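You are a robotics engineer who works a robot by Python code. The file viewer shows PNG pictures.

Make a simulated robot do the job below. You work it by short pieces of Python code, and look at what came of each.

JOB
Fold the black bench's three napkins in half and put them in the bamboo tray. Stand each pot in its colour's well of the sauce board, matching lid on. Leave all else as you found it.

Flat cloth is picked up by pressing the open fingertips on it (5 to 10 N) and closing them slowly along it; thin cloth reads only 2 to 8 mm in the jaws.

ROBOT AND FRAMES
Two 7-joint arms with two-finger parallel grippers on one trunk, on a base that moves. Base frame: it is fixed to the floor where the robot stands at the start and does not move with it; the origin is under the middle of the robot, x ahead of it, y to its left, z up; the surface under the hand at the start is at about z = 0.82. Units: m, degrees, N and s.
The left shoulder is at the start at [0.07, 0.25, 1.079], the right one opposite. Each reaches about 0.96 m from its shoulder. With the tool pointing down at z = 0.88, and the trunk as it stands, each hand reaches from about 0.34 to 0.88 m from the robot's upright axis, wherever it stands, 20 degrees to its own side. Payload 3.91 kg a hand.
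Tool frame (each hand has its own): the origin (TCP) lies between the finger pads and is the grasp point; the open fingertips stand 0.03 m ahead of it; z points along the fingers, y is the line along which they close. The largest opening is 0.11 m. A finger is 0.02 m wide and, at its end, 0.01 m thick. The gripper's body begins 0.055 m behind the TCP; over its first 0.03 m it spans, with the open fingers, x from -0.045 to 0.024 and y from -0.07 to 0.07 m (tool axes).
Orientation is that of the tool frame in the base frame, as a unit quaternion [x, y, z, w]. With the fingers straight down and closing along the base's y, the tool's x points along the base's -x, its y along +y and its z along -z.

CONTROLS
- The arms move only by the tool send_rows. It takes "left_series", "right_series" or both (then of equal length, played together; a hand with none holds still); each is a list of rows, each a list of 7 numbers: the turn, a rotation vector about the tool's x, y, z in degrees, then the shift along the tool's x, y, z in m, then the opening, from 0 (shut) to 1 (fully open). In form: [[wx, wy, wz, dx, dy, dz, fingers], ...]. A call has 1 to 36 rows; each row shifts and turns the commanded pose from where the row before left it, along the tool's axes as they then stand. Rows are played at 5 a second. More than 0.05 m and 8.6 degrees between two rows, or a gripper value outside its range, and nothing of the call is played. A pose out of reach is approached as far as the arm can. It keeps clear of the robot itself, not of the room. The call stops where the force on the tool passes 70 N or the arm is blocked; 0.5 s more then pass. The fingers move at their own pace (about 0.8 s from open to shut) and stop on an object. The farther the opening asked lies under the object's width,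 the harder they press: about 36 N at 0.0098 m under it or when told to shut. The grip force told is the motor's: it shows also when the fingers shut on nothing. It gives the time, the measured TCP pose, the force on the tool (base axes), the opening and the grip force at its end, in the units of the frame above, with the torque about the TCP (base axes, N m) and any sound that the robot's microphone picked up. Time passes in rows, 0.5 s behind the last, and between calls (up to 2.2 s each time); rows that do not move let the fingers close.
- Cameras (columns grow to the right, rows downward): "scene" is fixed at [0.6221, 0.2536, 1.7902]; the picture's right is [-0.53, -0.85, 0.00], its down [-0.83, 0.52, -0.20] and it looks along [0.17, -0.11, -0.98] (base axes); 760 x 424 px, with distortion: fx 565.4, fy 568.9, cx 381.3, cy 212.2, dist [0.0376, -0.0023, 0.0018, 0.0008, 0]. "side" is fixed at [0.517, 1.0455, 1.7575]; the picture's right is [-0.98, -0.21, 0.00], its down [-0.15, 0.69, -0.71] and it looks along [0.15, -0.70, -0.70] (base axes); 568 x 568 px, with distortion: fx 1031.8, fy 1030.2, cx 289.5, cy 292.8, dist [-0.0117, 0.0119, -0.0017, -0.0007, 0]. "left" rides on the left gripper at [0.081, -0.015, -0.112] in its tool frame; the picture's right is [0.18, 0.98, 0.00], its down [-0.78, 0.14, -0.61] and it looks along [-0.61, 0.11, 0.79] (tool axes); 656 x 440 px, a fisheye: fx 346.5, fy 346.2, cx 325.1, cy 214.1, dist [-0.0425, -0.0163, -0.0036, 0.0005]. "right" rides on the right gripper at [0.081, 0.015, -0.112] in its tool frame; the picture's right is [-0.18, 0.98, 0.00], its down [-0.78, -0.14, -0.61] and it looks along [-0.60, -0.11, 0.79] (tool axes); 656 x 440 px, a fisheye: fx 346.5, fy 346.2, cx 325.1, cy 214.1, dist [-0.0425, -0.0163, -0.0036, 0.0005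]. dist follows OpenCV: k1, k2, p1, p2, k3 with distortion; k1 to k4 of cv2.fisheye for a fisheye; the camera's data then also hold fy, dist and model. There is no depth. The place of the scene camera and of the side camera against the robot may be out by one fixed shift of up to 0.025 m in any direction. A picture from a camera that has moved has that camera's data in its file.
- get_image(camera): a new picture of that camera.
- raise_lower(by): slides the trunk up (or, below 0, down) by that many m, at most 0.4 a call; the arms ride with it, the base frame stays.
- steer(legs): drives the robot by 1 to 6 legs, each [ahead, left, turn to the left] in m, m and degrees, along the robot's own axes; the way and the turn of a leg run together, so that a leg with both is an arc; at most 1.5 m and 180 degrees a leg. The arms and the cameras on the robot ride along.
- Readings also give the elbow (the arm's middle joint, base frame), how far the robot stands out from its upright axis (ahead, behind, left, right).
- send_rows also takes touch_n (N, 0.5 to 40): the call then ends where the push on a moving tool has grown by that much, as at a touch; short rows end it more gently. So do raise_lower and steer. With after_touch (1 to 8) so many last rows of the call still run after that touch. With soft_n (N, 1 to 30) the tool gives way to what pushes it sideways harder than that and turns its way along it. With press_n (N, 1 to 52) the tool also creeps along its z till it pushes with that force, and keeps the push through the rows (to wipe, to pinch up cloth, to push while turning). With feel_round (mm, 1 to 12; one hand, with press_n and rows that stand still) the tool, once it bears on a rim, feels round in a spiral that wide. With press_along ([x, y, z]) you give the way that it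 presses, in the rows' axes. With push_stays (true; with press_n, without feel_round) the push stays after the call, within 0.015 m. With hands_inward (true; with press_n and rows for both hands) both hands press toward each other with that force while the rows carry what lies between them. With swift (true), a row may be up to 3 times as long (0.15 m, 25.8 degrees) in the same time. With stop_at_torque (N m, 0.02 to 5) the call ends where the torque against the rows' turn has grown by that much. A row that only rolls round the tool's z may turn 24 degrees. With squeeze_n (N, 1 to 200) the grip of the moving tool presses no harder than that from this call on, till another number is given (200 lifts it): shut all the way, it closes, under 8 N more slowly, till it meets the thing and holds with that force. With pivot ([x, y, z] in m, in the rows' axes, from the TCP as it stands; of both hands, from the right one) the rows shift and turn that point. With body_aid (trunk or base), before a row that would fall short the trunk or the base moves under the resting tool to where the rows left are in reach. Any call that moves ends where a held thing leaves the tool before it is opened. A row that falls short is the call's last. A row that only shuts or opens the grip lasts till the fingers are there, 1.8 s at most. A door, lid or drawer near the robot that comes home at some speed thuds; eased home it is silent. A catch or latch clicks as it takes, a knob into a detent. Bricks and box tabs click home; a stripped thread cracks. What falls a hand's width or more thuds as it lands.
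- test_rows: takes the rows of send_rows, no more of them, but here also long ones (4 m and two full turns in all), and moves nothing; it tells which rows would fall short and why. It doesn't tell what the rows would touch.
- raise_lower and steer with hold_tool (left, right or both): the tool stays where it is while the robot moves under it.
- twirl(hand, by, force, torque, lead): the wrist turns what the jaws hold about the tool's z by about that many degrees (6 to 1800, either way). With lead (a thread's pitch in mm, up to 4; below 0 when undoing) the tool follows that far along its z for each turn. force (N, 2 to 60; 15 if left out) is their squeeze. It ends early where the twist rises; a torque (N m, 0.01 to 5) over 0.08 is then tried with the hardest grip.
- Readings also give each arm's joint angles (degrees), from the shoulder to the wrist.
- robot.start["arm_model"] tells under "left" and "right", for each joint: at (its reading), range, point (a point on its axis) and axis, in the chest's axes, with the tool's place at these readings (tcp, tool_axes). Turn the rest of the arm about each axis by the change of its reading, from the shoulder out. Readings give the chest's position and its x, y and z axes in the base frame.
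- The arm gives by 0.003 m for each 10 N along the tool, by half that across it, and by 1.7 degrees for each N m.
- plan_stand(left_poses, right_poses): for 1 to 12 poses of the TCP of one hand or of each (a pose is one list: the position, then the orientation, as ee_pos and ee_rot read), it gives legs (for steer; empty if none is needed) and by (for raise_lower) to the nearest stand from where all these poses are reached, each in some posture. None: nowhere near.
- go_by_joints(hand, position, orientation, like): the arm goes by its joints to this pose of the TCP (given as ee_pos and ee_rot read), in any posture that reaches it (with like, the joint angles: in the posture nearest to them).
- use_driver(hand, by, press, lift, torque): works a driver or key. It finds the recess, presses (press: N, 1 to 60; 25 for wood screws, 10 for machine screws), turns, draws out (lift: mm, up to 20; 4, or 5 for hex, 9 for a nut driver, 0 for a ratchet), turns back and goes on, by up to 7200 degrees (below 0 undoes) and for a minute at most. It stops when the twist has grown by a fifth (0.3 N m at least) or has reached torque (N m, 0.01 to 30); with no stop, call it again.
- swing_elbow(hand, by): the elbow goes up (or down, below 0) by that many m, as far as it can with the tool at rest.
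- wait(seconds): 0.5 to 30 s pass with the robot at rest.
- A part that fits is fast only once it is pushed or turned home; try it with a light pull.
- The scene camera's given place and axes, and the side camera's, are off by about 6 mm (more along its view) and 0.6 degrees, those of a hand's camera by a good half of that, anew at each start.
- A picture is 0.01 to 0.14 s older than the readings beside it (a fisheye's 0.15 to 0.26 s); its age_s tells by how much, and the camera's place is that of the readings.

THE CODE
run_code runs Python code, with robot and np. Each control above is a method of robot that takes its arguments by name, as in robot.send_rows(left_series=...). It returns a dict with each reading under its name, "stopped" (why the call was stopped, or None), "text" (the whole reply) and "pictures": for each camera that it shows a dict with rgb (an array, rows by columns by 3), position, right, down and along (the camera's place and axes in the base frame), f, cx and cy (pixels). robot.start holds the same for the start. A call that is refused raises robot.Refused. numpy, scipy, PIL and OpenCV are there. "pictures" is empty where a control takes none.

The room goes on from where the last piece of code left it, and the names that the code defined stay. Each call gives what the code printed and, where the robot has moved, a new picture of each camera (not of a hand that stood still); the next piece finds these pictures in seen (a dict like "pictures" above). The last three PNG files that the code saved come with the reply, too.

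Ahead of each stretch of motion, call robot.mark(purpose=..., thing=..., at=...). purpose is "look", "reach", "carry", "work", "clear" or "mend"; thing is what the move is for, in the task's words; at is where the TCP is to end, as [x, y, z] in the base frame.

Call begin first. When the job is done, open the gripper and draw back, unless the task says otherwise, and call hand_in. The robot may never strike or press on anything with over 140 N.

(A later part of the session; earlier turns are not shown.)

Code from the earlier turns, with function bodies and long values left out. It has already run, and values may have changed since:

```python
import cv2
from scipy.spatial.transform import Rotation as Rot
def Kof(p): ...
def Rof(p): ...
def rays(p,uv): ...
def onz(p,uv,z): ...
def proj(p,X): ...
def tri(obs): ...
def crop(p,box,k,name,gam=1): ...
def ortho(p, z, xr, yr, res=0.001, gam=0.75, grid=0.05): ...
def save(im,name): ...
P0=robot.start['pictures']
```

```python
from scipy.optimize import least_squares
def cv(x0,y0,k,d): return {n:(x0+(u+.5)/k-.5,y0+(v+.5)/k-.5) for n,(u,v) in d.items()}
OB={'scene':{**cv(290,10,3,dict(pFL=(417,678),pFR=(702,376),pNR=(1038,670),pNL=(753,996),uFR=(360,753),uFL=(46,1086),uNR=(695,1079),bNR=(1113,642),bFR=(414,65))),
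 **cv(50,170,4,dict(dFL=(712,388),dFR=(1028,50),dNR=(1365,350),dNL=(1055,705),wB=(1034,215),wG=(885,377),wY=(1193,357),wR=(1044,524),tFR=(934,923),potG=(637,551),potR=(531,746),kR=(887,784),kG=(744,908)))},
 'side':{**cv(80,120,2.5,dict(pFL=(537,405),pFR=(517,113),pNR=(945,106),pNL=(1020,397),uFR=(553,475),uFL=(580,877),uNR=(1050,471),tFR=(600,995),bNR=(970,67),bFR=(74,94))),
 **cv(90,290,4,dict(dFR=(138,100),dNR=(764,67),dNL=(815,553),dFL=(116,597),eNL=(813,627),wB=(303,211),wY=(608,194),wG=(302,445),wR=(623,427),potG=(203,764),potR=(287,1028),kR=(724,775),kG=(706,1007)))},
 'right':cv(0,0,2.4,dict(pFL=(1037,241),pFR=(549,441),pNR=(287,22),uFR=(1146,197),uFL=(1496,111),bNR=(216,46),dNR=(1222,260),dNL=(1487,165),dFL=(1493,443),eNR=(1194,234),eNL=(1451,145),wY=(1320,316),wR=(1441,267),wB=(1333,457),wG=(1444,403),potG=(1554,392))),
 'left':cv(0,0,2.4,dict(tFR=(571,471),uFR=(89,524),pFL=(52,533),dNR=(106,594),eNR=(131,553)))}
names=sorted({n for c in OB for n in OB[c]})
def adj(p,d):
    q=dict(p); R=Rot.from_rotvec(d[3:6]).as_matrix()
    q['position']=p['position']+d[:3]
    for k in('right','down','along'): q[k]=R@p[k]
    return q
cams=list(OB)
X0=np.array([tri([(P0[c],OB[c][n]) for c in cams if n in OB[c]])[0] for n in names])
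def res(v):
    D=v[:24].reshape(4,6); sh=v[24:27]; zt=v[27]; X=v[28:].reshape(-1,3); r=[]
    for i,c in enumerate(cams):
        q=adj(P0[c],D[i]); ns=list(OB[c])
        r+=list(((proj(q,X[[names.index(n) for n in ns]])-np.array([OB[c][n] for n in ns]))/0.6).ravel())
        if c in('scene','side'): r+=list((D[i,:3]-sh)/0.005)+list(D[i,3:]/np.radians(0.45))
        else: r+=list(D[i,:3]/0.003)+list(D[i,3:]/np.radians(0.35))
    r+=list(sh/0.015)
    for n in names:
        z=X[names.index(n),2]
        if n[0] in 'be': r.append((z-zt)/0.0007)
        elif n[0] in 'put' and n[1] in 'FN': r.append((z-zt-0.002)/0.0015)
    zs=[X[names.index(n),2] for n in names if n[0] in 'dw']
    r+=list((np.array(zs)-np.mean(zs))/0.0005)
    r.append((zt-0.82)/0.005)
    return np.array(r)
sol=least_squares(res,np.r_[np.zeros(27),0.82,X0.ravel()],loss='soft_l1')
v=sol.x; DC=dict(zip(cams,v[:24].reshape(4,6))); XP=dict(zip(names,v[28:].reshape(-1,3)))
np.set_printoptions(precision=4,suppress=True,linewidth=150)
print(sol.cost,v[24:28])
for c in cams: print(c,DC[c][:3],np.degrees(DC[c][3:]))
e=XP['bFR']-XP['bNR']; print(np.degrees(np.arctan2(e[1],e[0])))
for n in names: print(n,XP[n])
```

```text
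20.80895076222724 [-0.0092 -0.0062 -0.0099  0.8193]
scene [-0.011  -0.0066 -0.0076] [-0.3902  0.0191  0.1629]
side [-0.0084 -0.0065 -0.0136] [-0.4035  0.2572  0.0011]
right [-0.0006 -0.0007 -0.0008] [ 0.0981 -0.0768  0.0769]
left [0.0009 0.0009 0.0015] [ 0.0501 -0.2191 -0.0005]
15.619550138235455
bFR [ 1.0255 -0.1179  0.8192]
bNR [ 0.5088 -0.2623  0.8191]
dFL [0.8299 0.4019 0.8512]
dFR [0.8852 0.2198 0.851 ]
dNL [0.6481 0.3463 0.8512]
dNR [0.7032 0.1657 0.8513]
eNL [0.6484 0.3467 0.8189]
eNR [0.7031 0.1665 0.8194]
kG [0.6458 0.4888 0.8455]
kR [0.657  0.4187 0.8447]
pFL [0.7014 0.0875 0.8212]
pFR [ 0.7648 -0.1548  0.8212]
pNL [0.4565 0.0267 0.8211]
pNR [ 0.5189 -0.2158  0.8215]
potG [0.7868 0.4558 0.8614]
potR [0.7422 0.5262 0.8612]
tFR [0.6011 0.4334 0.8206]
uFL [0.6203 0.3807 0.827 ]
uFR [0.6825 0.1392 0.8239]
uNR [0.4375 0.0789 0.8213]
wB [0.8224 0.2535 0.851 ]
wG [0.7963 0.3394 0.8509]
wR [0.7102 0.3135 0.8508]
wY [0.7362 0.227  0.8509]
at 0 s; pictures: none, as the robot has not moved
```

```python
TH=np.radians(15.0); N_=np.array([np.cos(TH),np.sin(TH),0]); T_=np.array([-np.sin(TH),np.cos(TH),0]); Z_=np.array([0,0,1.])
BM=np.array([N_,T_,Z_]).T
def W(n,t=None,z=None):
    if t is None: return np.array(n,float)@BM.T
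    return BM@np.array([n,t,z],float)
def B(X): return np.array(X,float)@BM
def cal(c,p): return adj(p,DC[c]) if c in('scene','side') else p
def orthoB(p,z,nr,tr,res=0.001,gam=0.75,grid=0.05):
    q=dict(p)
    for k in('position','right','down','along'): q[k]=B(p[k])
    return ortho(q,z,nr,tr,res,gam,grid)
SC=cal('scene',P0['scene']); SD=cal('side',P0['side'])
for n in names: print(n,B(XP[n]))
save(np.hstack([orthoB(SC,0.85,(0.72,1.0),(-0.42,0.02),0.0006,grid=0.02),orthoB(SD,0.85,(0.72,1.0),(-0.42,0.02),0.0006,grid=0.02)]),'a.png')
save(orthoB(SD,0.821,(0.38,1.0),(-0.42,0.6),0.0007),'b.png')
save(orthoB(adj(P0['left'],DC['left']),0.821,(0.38,1.0),(-0.12,0.7),0.0007),'c.png')
```

```text
bFR [ 0.96   -0.3793  0.8192]
bNR [ 0.4235 -0.3851  0.8191]
dFL [0.9056 0.1734 0.8512]
dFR [ 0.9119 -0.0168  0.851 ]
dNL [0.7156 0.1668 0.8512]
dNR [ 0.7221 -0.0219  0.8513]
eNL [0.716  0.167  0.8189]
eNR [ 0.7222 -0.0211  0.8194]
kG [0.7503 0.305  0.8455]
kR [0.743  0.2344 0.8447]
pFL [ 0.7001 -0.097   0.8212]
pFR [ 0.6987 -0.3475  0.8212]
pNL [ 0.4479 -0.0924  0.8211]
pNR [ 0.4454 -0.3427  0.8215]
potG [0.878  0.2366 0.8614]
potR [0.8531 0.3162 0.8612]
tFR [0.6928 0.2631 0.8206]
uFL [0.6977 0.2071 0.827 ]
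uFR [ 0.6953 -0.0422  0.8239]
uNR [ 0.443  -0.0371  0.8213]
wB [0.86  0.032 0.851]
wG [0.8571 0.1217 0.8509]
wR [0.7672 0.119  0.8508]
wY [0.7699 0.0287 0.8509]
at 0 s; pictures: a.png, b.png, c.png
```

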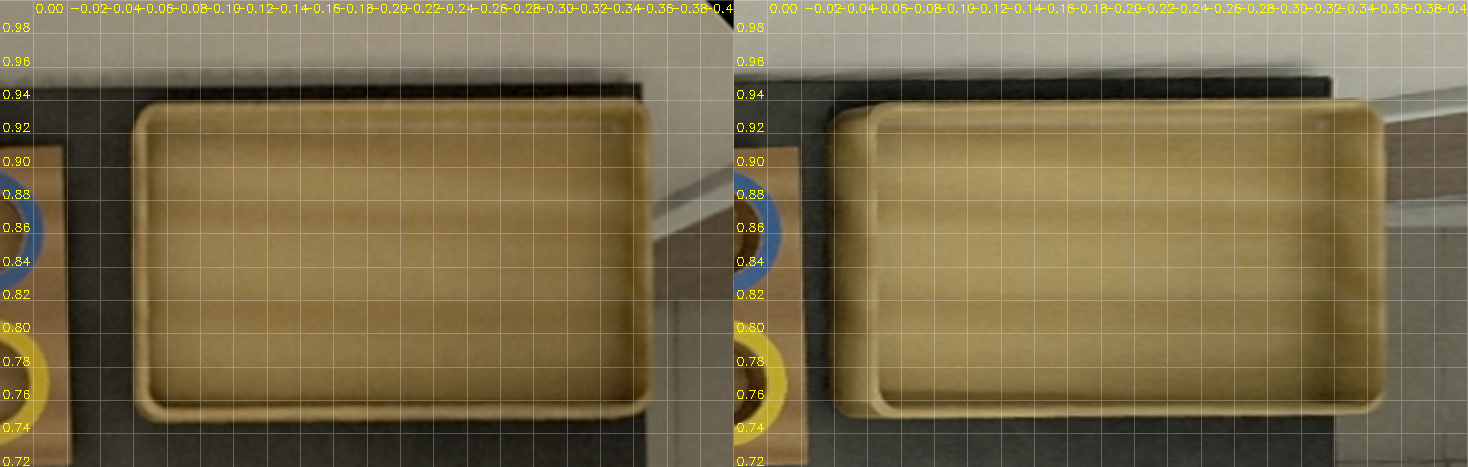

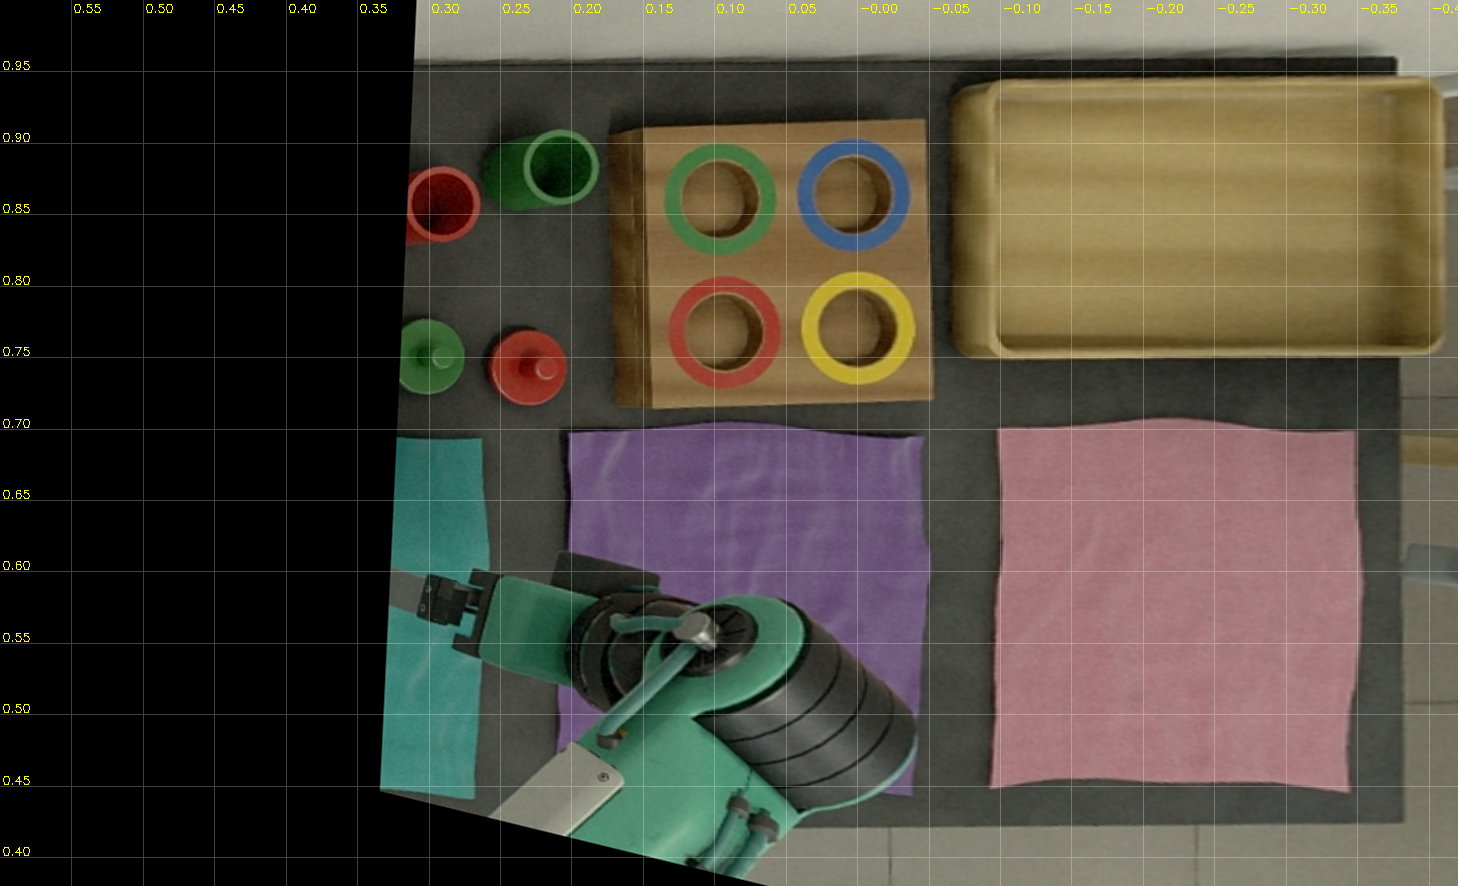

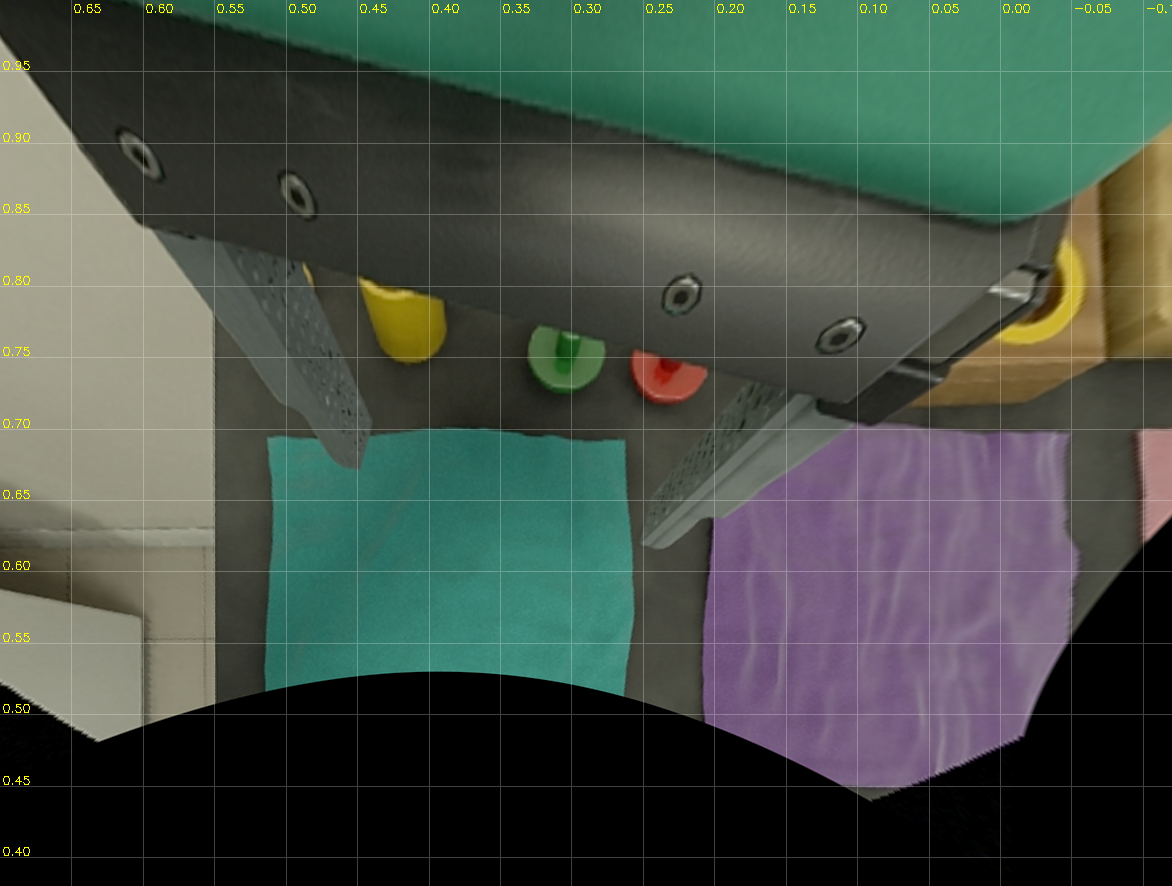

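```python
from scipy.spatial.transform import Slerp
from scipy.interpolate import PchipInterpolator, CubicSpline
pts=list(cv(290,10,3,dict(a=(750,1082),b=(820,1077),c=(900,1090),d=(620,1240),e=(700,1160),f=(800,1105),g=(1000,1115),h=(1100,1170),i=(1165,1240))).values())
for z in(0.1,0.2,0.25,0.3,0.35): print(z,np.linalg.norm(onz(SC,pts,z)[:,:2],axis=1))
def Rfold(tilt=0,yaw=0):
    # tool x=+t, y=+n, z=down; tilt>0: fingers lean to +n
    R0=np.array([T_,N_,-Z_]).T
    return Rot.from_rotvec(Z_*np.radians(yaw)).as_matrix()@Rot.from_rotvec(-T_*np.radians(tilt)).as_matrix()@R0
def Rpot(tilt=0,yaw=0):
    R0=np.array([-N_,T_,-Z_]).T
    return Rot.from_rotvec(Z_*np.radians(yaw)).as_matrix()@Rot.from_rotvec(-T_*np.radians(tilt)).as_matrix()@R0
print(np.linalg.det(Rfold()),B(Rfold(40)[:,2]))
def pose7(p,R): return [float(x) for x in list(p)+list(Rot.from_matrix(R).as_quat())]
LAST=robot.start
def cur(h): return np.array(LAST[h+'_ee_pos'],float),Rot.from_quat(LAST[h+'_ee_rot']).as_matrix()
GR={'left':1.0,'right':1.0}
def to_rows(p,R,poses):
    rows=[]
    for q,S,g in poses:
        w=np.degrees(Rot.from_matrix(R.T@S).as_rotvec()); d=R.T@(q-p)
        rows.append([float(x) for x in list(w)+list(d)+[min(1,max(0,g))]]); p,R=q,S
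    return rows
def curve(start,wps):
    P=np.array([start[0]]+[w[0] for w in wps]); Rs=Rot.from_matrix([start[1]]+[w[1] for w in wps]); G=np.array([start[2]]+[w[2] for w in wps])
    seg=np.maximum(np.linalg.norm(np.diff(P,axis=0),axis=1)/0.05,np.degrees((Rs[:-1].inv()*Rs[1:]).magnitude())/8.6)
    return P,Rs,G,seg
def plan(wl=None,wr=None,speed=0.8,n=None,ease=0.25,st=None):
    C={}
    for h,w in(('left',wl),('right',wr)):
        if w: C[h]=curve(st[h] if st else (*cur(h),GR[h]),w)
    seg=np.max([c[3] for c in C.values()],axis=0)+1e-3
    s=np.r_[0,np.cumsum(seg)]
    N=n or max(2,int(np.ceil(s[-1]/speed/(1-ease))))
    while True:
        u=np.linspace(0,1,2001); vel=np.minimum(1,np.minimum(u,1-u)/max(ease,1e-6)+0.15); cu=np.r_[0,np.cumsum((vel[1:]+vel[:-1])/2)]; cu/=cu[-1]
        ss=np.clip(np.interp(np.arange(1,N+1)/N,u,cu)*s[-1],0,s[-1])
        out={};ok=True
        for h,(P,Rs,G,_) in C.items():
            pp=PchipInterpolator(s,P)(ss); rr=Slerp(s,Rs)(ss).as_matrix(); gg=np.interp(ss,s,G)
            rows=to_rows(P[0],Rs[0].as_matrix(),list(zip(pp,rr,gg))); a=np.array(rows)
            if np.linalg.norm(a[:,:3],axis=1).max()>8.5 or np.linalg.norm(a[:,3:6],axis=1).max()>0.0495: ok=False
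            out[h+'_series']=rows
        if ok: return out
        N+=1
def show(r,hs=('left','right')):
    print('t',r['time_s'],'stopped',r['stopped'],'base',r.get('robot x, y, heading'),'chest z',r['chest position'][2])
    for h in hs:
        R=Rot.from_quat(r[h+'_ee_rot']).as_matrix()
        print(h,'B',B(r[h+'_ee_pos']),'z-ax',B(R[:,2]).round(3),'y-ax',B(R[:,1]).round(3),'F',B(r[h+'_contact_force']).round(1),'M',B(r[h+'_moment']).round(2),'open',r[h+'_opening'],'grip',r[h+'_grasp_force'],'\n   q',r[h+'_joint angles'],'elbow',B(r[h+'_elbow']).round(2))
    keys=[k for k in robot.start if k not in('text','stopped','pictures')]
    for l in r['text'].split('\n'):
        if not any(l.startswith(k) for k in keys): print('  >',l)
def send(ser,quiet=False,**kw):
    global LAST
    r=robot.send_rows(**ser,**kw); LAST=r
    for k,v in ser.items(): GR[k[:-7]]=v[-1][6]
    if not quiet: show(r,[k[:-7] for k in ser])
    return r
def mark(p,t,at): robot.mark(purpose=p,thing=t,at=[round(float(x),4) for x in at])
Lp=[pose7(W(0.573,-0.118,0.85),Rfold()),pose7(W(0.57,0.497,0.85),Rfold()),pose7(W(0.895,-0.108,0.96),Rfold(40)),pose7(W(0.78,-0.108,0.86),Rfold(40))]
Rp=[pose7(W(0.573,-0.324,0.85),Rfold()),pose7(W(0.57,0.283,0.85),Rfold()),pose7(W(0.895,-0.314,0.96),Rfold(40)),pose7(W(0.78,-0.314,0.86),Rfold(40))]
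print(robot.plan_stand(left_poses=Lp,right_poses=Rp))
```

```text
0.1 [0.292  0.2885 0.2864 0.2456 0.2453 0.2641 0.3034 0.326  0.3377]
0.2 [0.3057 0.2965 0.2862 0.2701 0.2669 0.2759 0.2904 0.2994 0.3012]
0.25 [0.3133 0.3017 0.2878 0.2824 0.2781 0.2829 0.2861 0.2881 0.2848]
0.3 [0.3213 0.3076 0.2906 0.2947 0.2894 0.2905 0.2832 0.2785 0.2698]
0.35 [0.3297 0.3142 0.2944 0.307  0.3009 0.2988 0.2819 0.2706 0.2565]
0.9999999999999999 [ 0.6428  0.     -0.766 ]
{'stopped': None, 'text': 'legs: [[0.225, 0.075, 0.0], [0.0, 0.0, 15.0]]\nby: 0.0', 'legs': [[0.225, 0.075, 0.0], [0.0, 0.0, 15.0]], 'by': 0.0, 'pictures': {}}
at 0 s; pictures: scene, side
```

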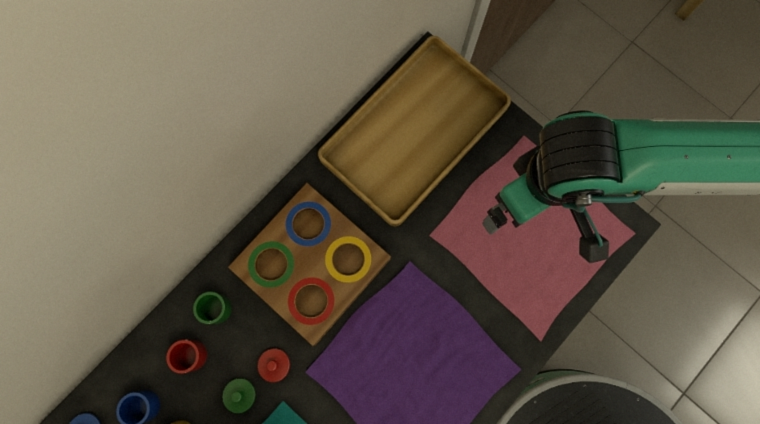

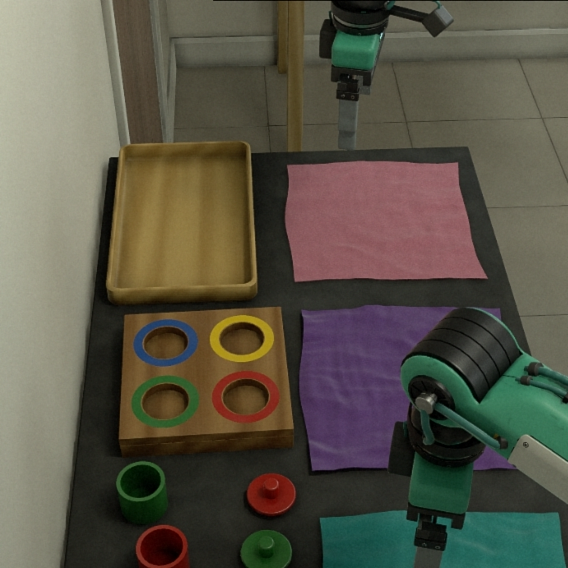

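```python
def virt(n0,t0,p,R,yaw=0):
    A=Rot.from_rotvec(Z_*np.radians(-15-yaw)).as_matrix()
    return A@(p-W(n0,t0,0)),A@R
def test_virtual(n0,t0,L,Rr,yaw=0):
    ser={}
    for h,lst in(('left',L),('right',Rr)):
        if lst: ser[h+'_series']=to_rows(*cur(h),[(*virt(n0,t0,p,R,yaw),0.4) for p,R in lst])
    r=robot.test_rows(**ser); print((n0,t0),r['text'])
def seq(tc,half=0.103):
    f=lambda s:[(W(0.573,tc+s*half,0.92),Rfold()),(W(0.573,tc+s*half,0.85),Rfold()),(W(0.573,tc+s*half,1.0),Rfold()),(W(0.89,-0.211+s*half,0.98),Rfold(35)),(W(0.78,-0.211+s*half,0.86),Rfold(40))]
    return f(1),f(-1)
for st in[(0.09,-0.03),(0.09,-0.15)]:
    test_virtual(*st,*seq(-0.22))
test_virtual(0.09,-0.03,*seq(0.39))
```

```text
(0.09, -0.03) every row is in reach
(0.09, -0.15) every row is in reach
(0.09, -0.03) right hand would fall short: row 1, 2, 3 (row 1: joint 2 at its end (1 is at the shoulder); short by 0.028 m and 6.0 degrees; another posture of the arm reaches the last pose; with body_aid the robot looks for a place from which the rows are in reach)
at 0 s; pictures: scene, side
```

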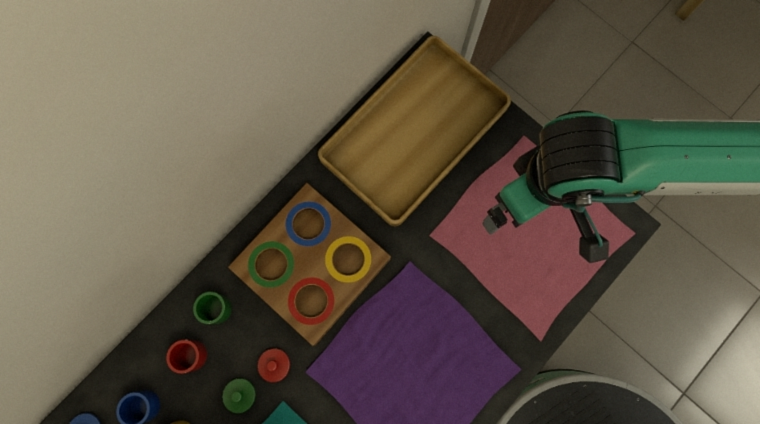

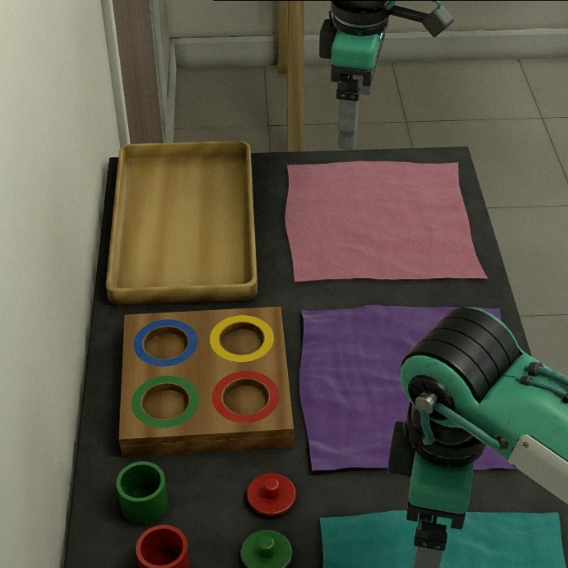

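```python
for st in[(0.10,0.01),(0.10,0.03),(0.10,0.05)]:
    for tc in(-0.22,0.083,0.39):
        print(tc,end=' '); test_virtual(*st,*seq(tc))
```

```text
-0.22 (0.1, 0.01) every row is in reach
0.083 (0.1, 0.01) every row is in reach
0.39 (0.1, 0.01) every row is in reach
-0.22 (0.1, 0.03) every row is in reach
0.083 (0.1, 0.03) every row is in reach
0.39 (0.1, 0.03) every row is in reach
-0.22 (0.1, 0.05) every row is in reach
0.083 (0.1, 0.05) every row is in reach
0.39 (0.1, 0.05) every row is in reach
at 0 s; pictures: scene, side
```

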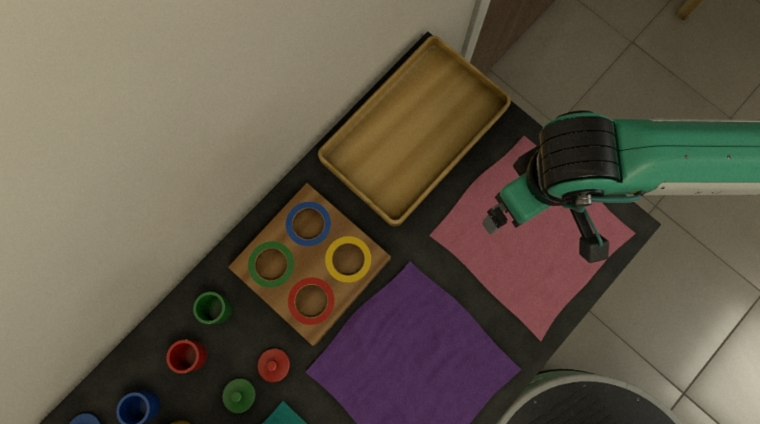

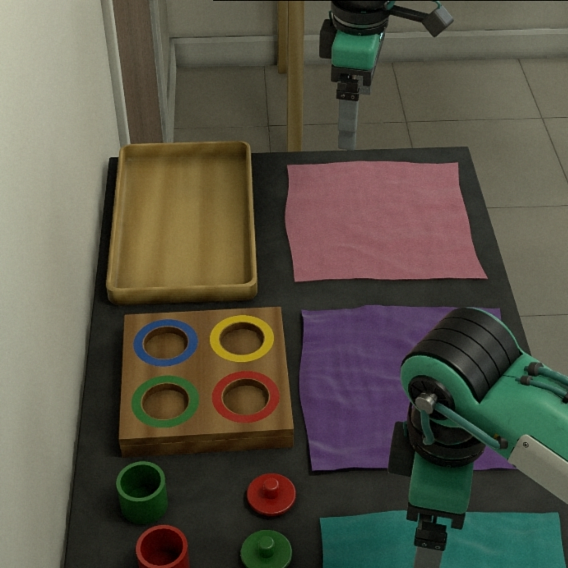

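```python
def leg_to(n0,t0,head):
    x,y,h=LAST['robot x, y, heading']; d=W(n0,t0,0)[:2]-np.array([x,y]); a=np.radians(h); th=np.radians(head-h)
    d=np.array([[np.cos(a),np.sin(a)],[-np.sin(a),np.cos(a)]])@d
    V=np.eye(2) if abs(th)<1e-4 else np.array([[np.sin(th),-(1-np.cos(th))],[1-np.cos(th),np.sin(th)]])/th
    return [float(v) for v in list(np.linalg.solve(V,d))+[head-h]]
lg=leg_to(0.095,0.03,15); print(lg)
mark('reach','teal napkin',W(0.568,0.495,0.85))
LAST=robot.steer(legs=[lg]); show(LAST); print(B(list(LAST['robot x, y, heading'][:2])+[0]))
```

```text
[0.09083614943302724, 0.045359291392319985, 15.0]
t 1.9 stopped None base [0.0858, 0.0569, 14.7] chest z 1.0785
left B [0.5895 0.5251 0.9637] z-ax [-0.008 -0.003 -1.   ] y-ax [-0.001  1.    -0.003] F [-0.4  0.3  0.3] M [-0.04 -0.06  0.  ] open 0.11 grip 0.0 
   q [108.8, 80.4, -99.3, 107.2, 96.0, -98.1, 27.3] elbow [0.25 0.67 1.1 ]
right B [0.7481 0.014  1.0474] z-ax [ 0.003 -0.006 -1.   ] y-ax [ 0.005  1.    -0.006] F [ 0.   0.  -0.2] M [0. 0. 0.] open 0.11 grip 0.0 
   q [105.7, 13.9, -90.1, 73.4, -76.8, 97.8, -119.5] elbow [ 0.54 -0.29  1.18]
[0.0976 0.0328 0.    ]
at 2 s; pictures: scene, right, left, side
```

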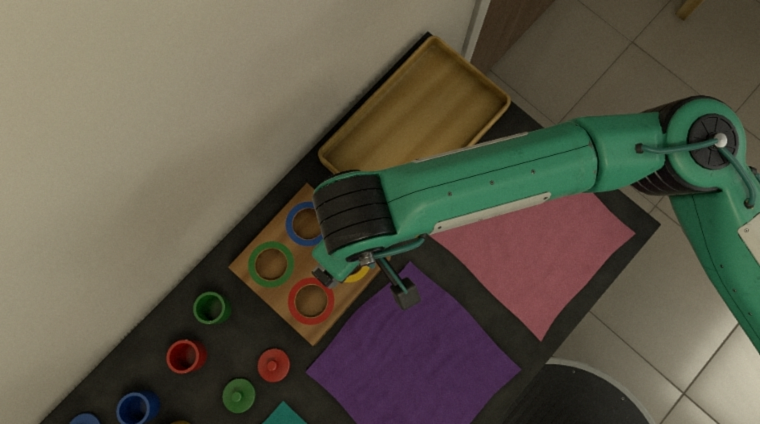

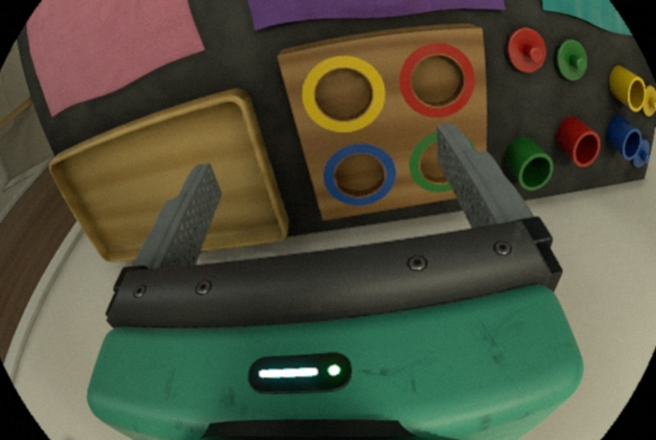

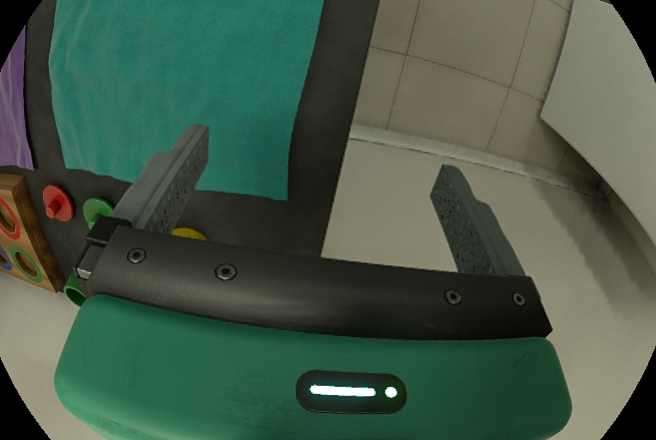

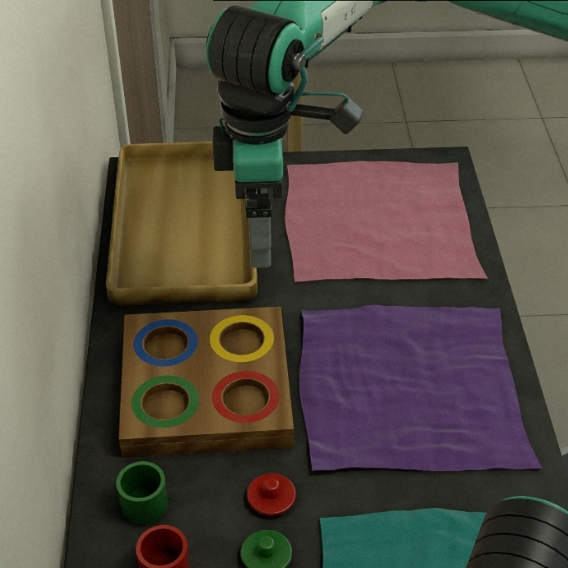

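```python
P1=dict(seen)
save(orthoB(P1['right'],0.851,(0.66,1.0),(-0.1,0.6),0.0005,grid=0.05),'a.png')
save(orthoB(cal('side',P1['side']),0.821,(0.38,0.78),(-0.42,0.4),0.0006),'b.png')
save(orthoB(P1['left'],0.821,(0.45,0.9),(0.1,0.7),0.0006),'c.png')
print(B(tri([(P0['left'],(1416/2.4,170/2.4)),(P1['left'],(541,118))])[0]))
```

```text
[0.7032 1.3422 0.0508]
at 2 s; pictures: a.png, b.png, c.png
```

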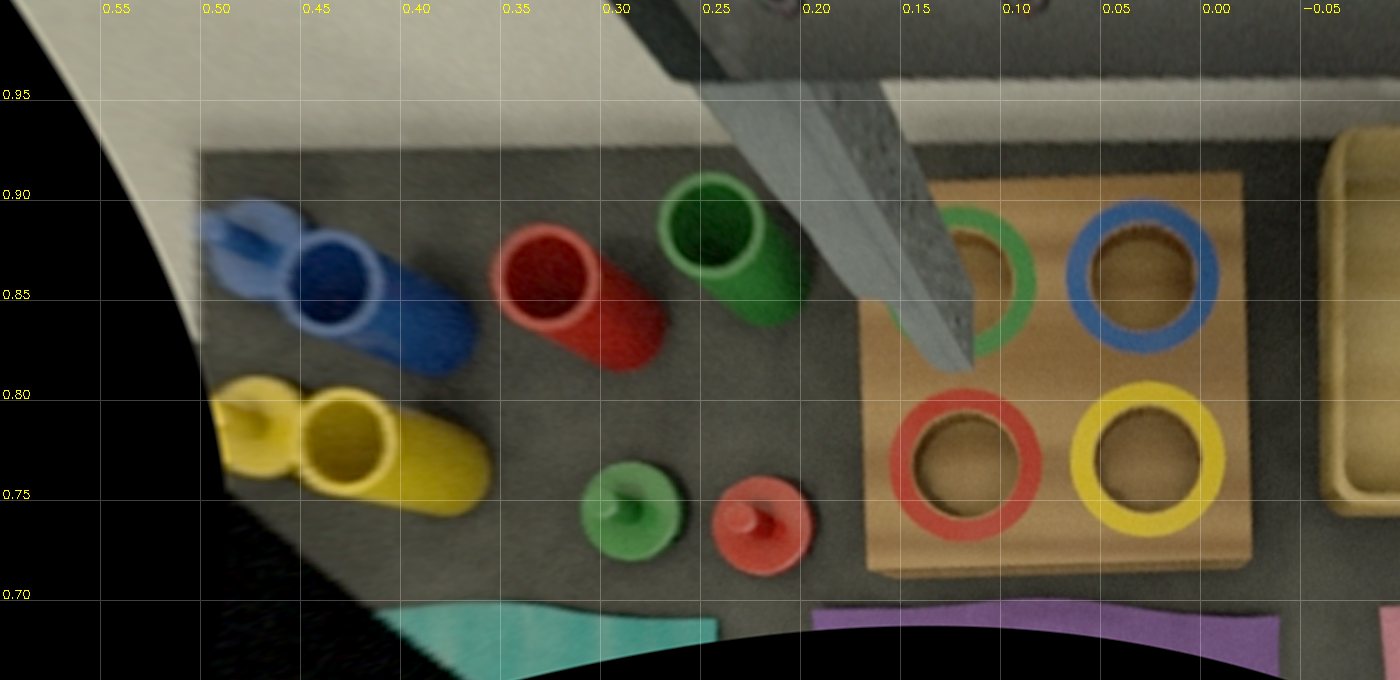

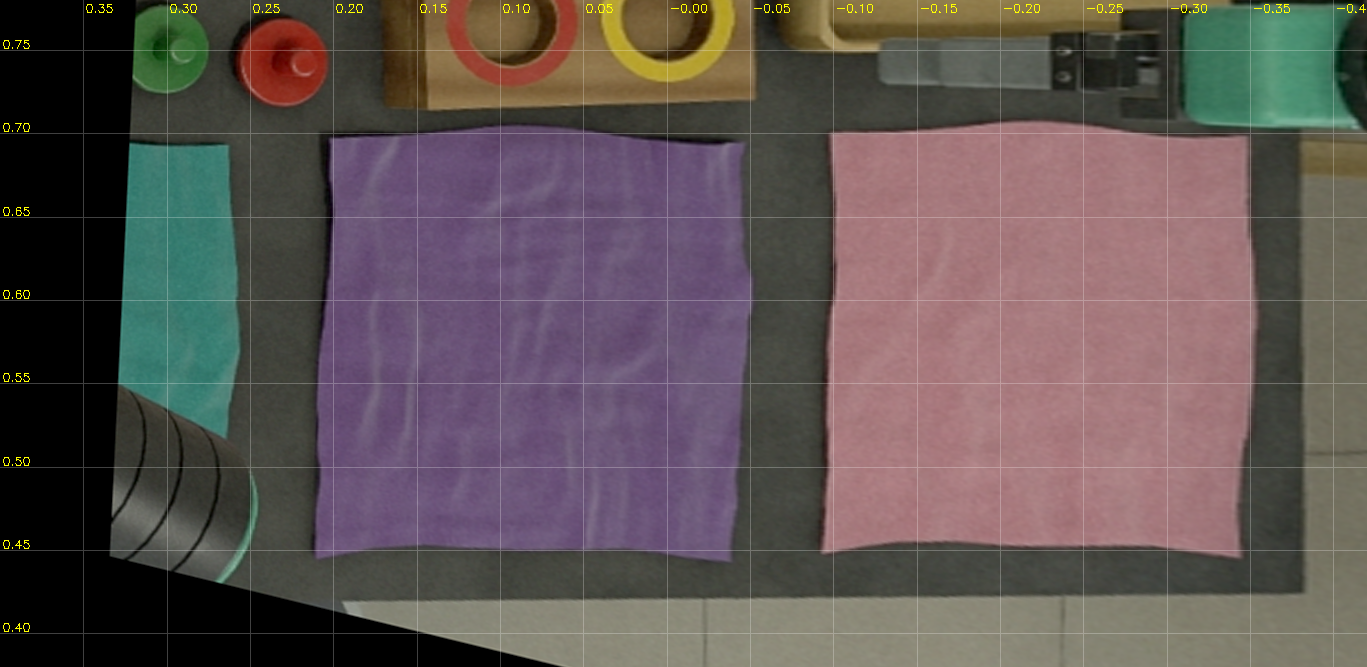

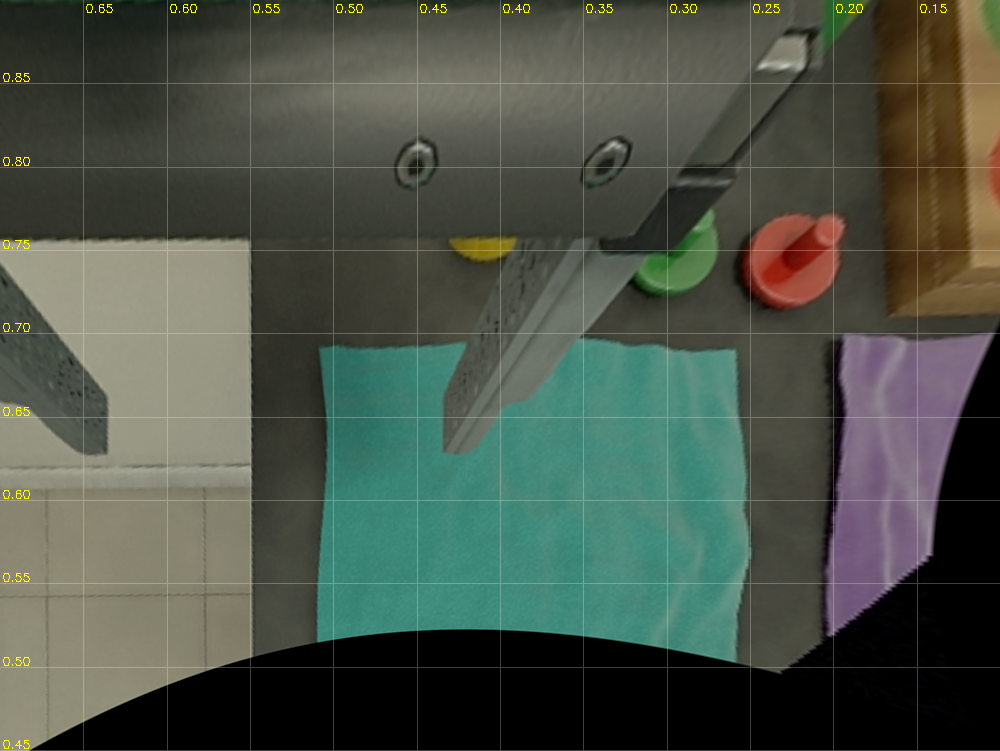

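```python
g=0.04/0.11
ser=plan([(W(0.568,0.487,0.885),Rfold(),g)],[(W(0.568,0.278,0.885),Rfold(),g)],speed=0.85)
print(len(ser['left_series']),robot.test_rows(**ser)['text'])
mark('reach','teal napkin',W(0.568,0.487,0.85))
r=send(ser)
```

```text
17 every row is in reach
t 6.3 stopped None base [0.0858, 0.0568, 14.7] chest z 1.0783
left B [0.5672 0.4866 0.8858] z-ax [ 0.     0.003 -1.   ] y-ax [1.    0.004 0.   ] F [-0.4  0.4  0.3] M [-0.04 -0.05  0.  ] open 0.0398 grip 0.2 
   q [100.7, 81.5, -101.6, 115.9, 90.6, -88.3, -55.5] elbow [0.25 0.68 1.09]
right B [0.5672 0.2774 0.8858] z-ax [-0.    -0.003 -1.   ] y-ax [ 1.     0.005 -0.   ] F [-0.1 -0.2  0.1] M [ 0.01 -0.02  0.  ] open 0.0398 grip 0.1 
   q [99.9, -16.0, -100.5, 75.6, -77.5, 79.8, -0.8] elbow [ 0.54 -0.09  1.14]
  > left joints allow a turn about the tool's z of: [110.0, -220.0]
  > right joints allow a turn about the tool's z of: [180.0, -170.0]
at 6 s; pictures: scene, right, left, side
```

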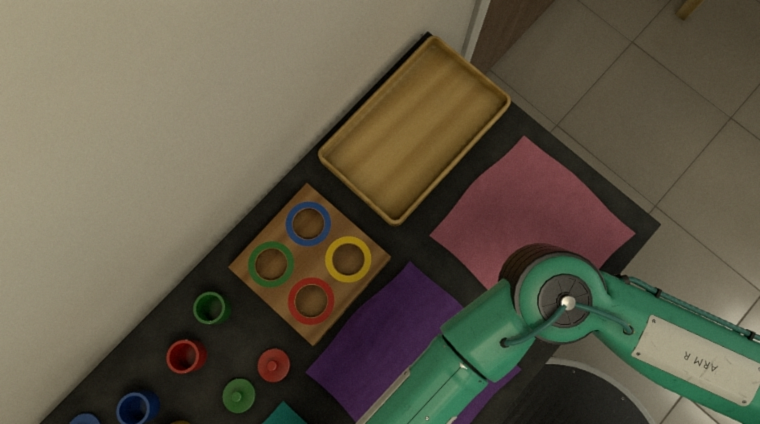

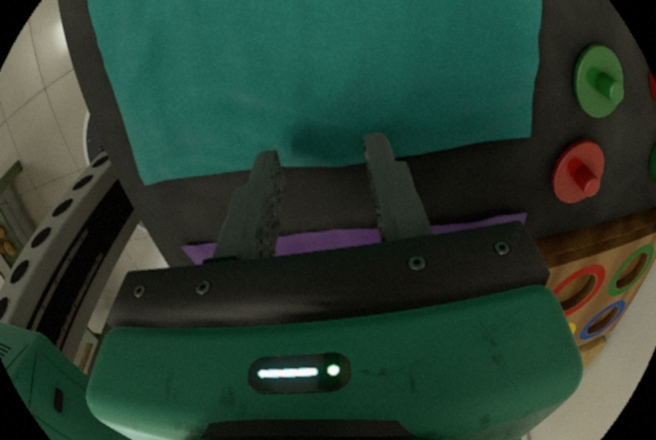

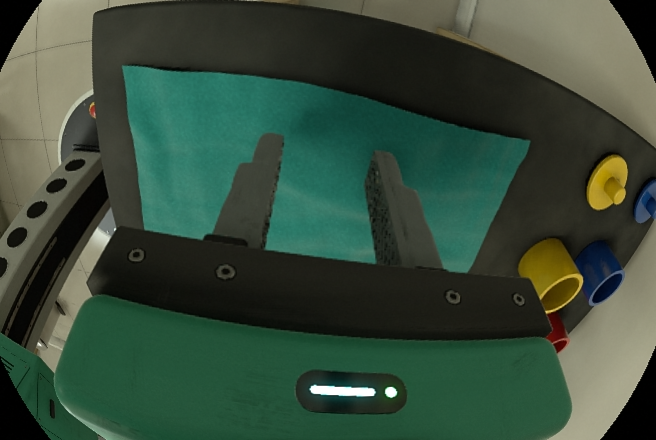

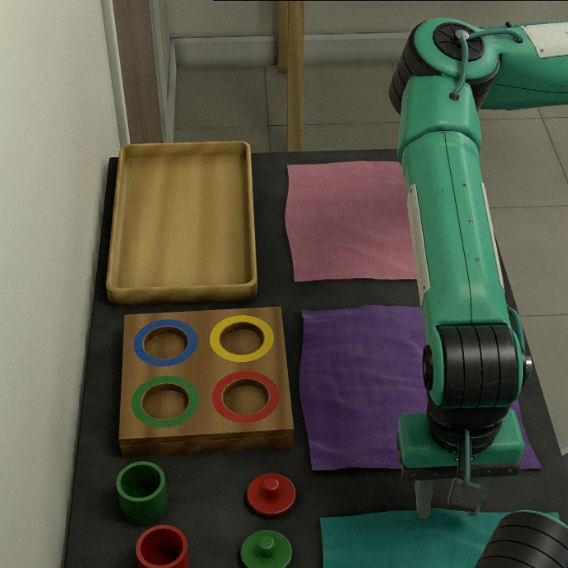

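```python
P2=dict(seen)
def withmark(p,z,nr,tr,res,pts):
    im=np.ascontiguousarray(orthoB(p,z,nr,tr,res,gam=0.65))
    for n,t in pts: cv2.drawMarker(im,(int((tr[1]-t)/res),int((nr[1]-n)/res)),(255,0,0),0,12,1)
    return im
save(np.hstack([withmark(P2['left'],0.821,(0.40,0.92),(0.25,0.57),0.0005,[(0.568,0.487)]),withmark(P2['right'],0.821,(0.40,0.92),(0.15,0.47),0.0005,[(0.568,0.278)])]),'a.png')
a=B(onz(P2['left'],[(122.5,65.5),(530,140)],0.821)); b=B(onz(P2['right'],[(143.5,185),(531.5,137.5)],0.821)); print(a,a.mean(0),b,b.mean(0))
def fingerpts(p,r,h):
    P=np.array(r[h+'_ee_pos']);R=Rot.from_quat(r[h+'_ee_rot']).as_matrix();o=r[h+'_opening']/2
    return proj(p,[P+R@np.array([x,y,0.03]) for y in(-o-0.01,-o,o,o+0.01) for x in(-0.01,0.01)])
ims=[]
for h in('left','right'):
    im=cv2.resize((255*(P2[h]['rgb'][100:280,220:440]/255.)**0.6).astype(np.uint8),None,fx=4,fy=4,interpolation=cv2.INTER_CUBIC)
    for u,v in fingerpts(P2[h],LAST,h): cv2.drawMarker(im,(int((u-220+.5)*4),int((v-100+.5)*4)),(255,0,0),0,10,1)
    ims.append(im)
save(np.hstack(ims),'b.png')
```

```text
[[0.4425 0.518  0.821 ]
 [0.6954 0.5153 0.821 ]] [0.569  0.5166 0.821 ] [[0.4413 0.2689 0.821 ]
 [0.6991 0.2615 0.821 ]] [0.5702 0.2652 0.821 ]
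at 6 s; pictures: a.png, b.png
```

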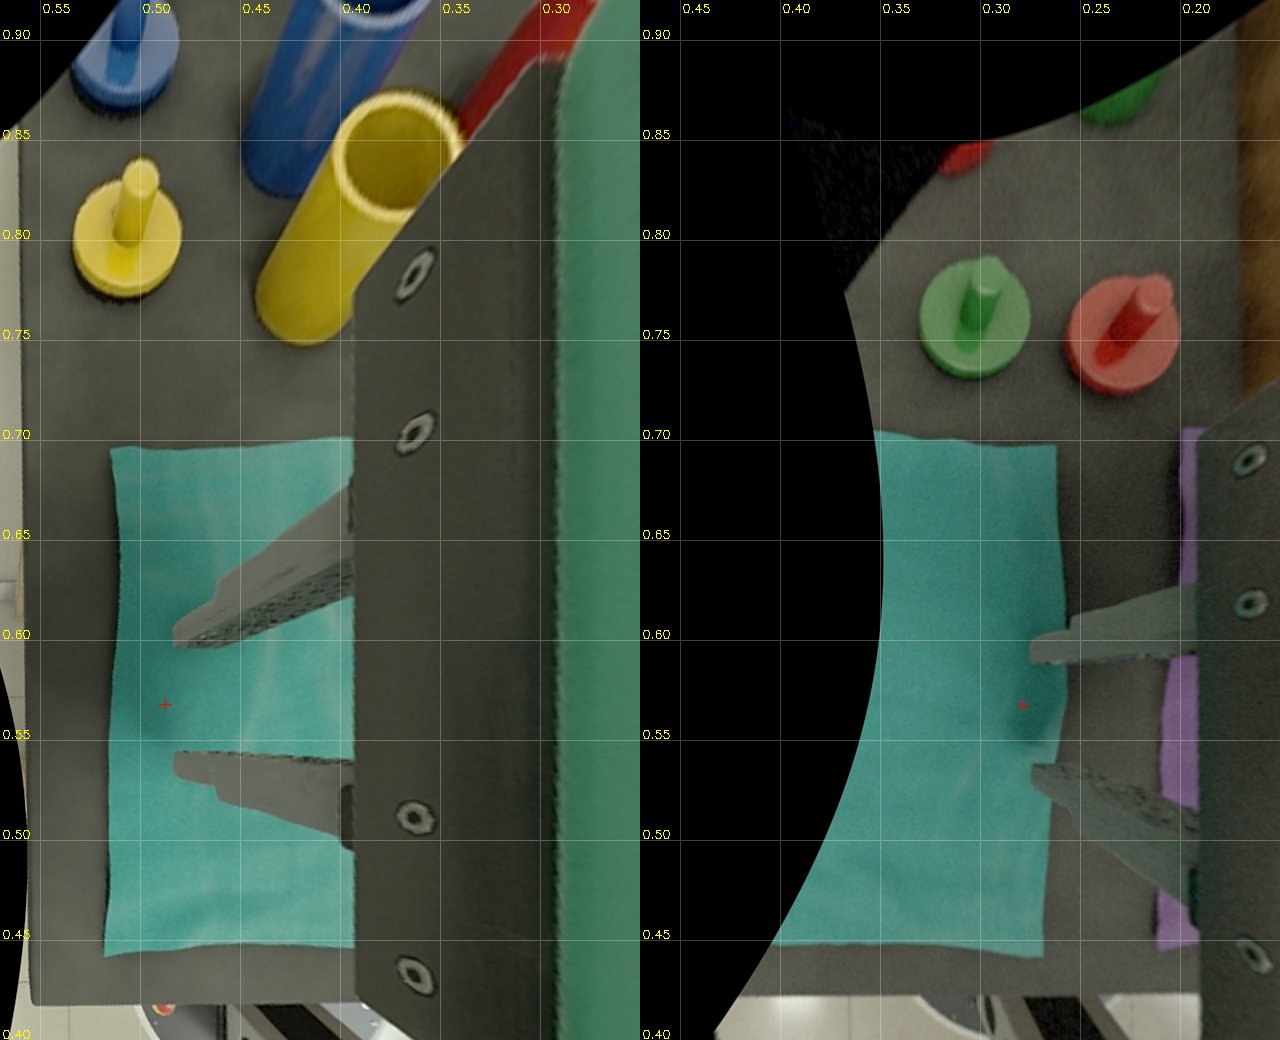

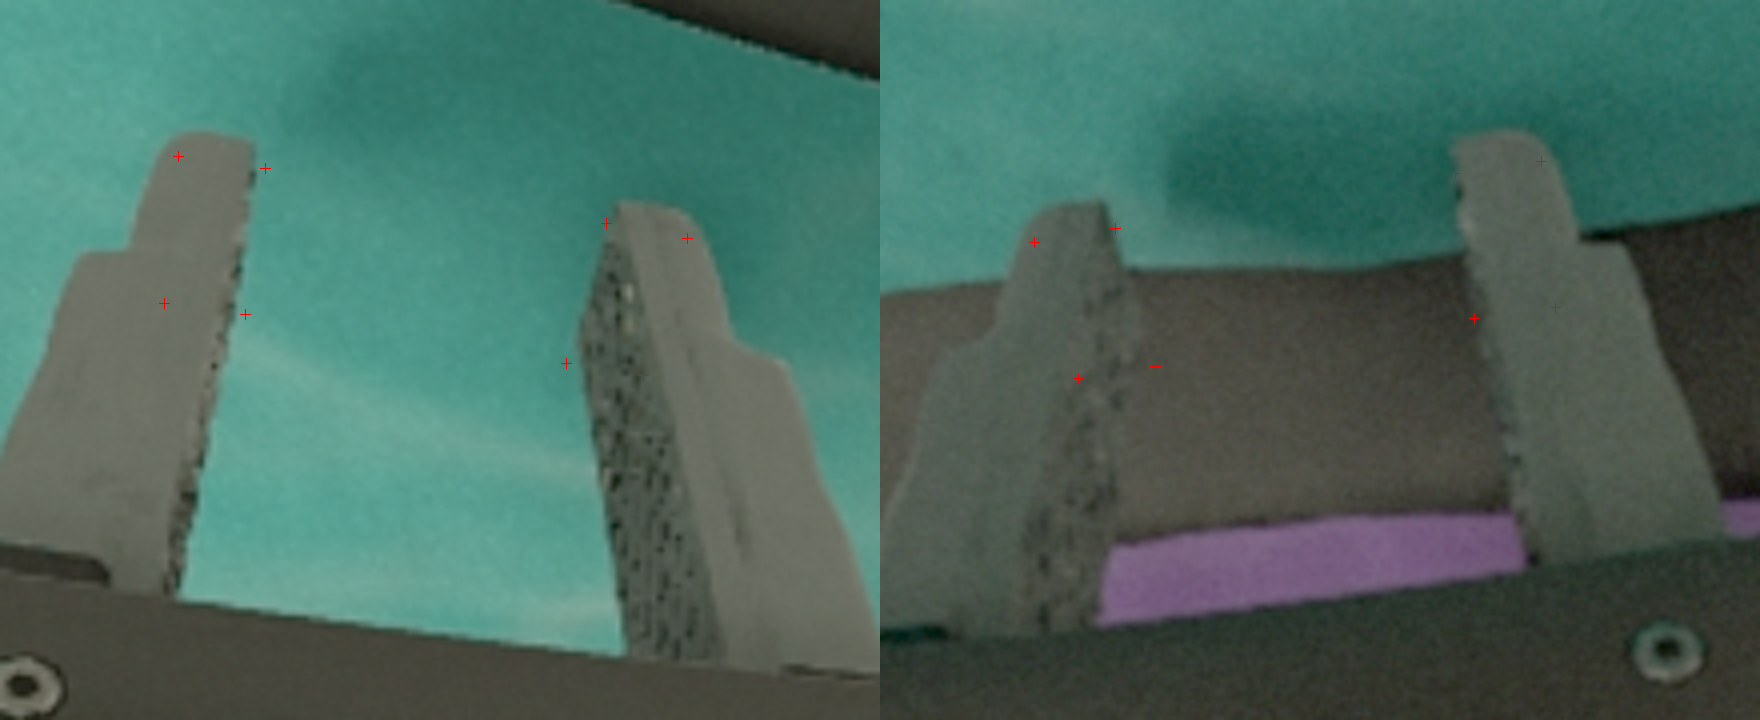

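```python
def pinch(name,nL,tL,nR,tR,z0=0.857,F=7,yaw=0):
    g=GR['left']
    mark('reach',name,W(nL,tL,0.851))
    send(plan([(W(nL,tL,z0),Rfold(0,yaw),g)],[(W(nR,tR,z0),Rfold(0,yaw),g)],n=4),quiet=True)
    still=[[0,0,0,0,0,0,g]]*6
    r=send({'left_series':still,'right_series':still},press_n=F)
    return r
r=pinch('teal napkin',0.5692,0.489,0.5702,0.281)
```

```text
t 8.9 stopped None base [0.0858, 0.0568, 14.7] chest z 1.0785
left B [0.5688 0.4884 0.8476] z-ax [-0.004  0.002 -1.   ] y-ax [ 1.    -0.005 -0.004] F [-1.   1.1  8.3] M [0.03 0.14 0.  ] open 0.0399 grip 0.2 
   q [96.4, 81.0, -103.2, 114.8, 87.8, -83.5, -56.4] elbow [0.25 0.67 1.08]
right B [0.5706 0.2813 0.8539] z-ax [ 0.008  0.003 -1.   ] y-ax [ 1.    -0.005  0.008] F [1.9 1.3 7. ] M [-0.05  0.    0.01] open 0.0397 grip 0.0 
   q [97.2, -16.9, -102.9, 74.4, -79.7, 77.3, -0.5] elbow [ 0.54 -0.08  1.12]
  > left_mean force: [-0.37, 0.38, 2.0]
  > right_mean force: [0.85, 0.97, 4.41]
  > left joints allow a turn about the tool's z of: [110.0, -220.0]
  > right joints allow a turn about the tool's z of: [170.0, -170.0]
at 9 s; pictures: scene, right, left, side
```

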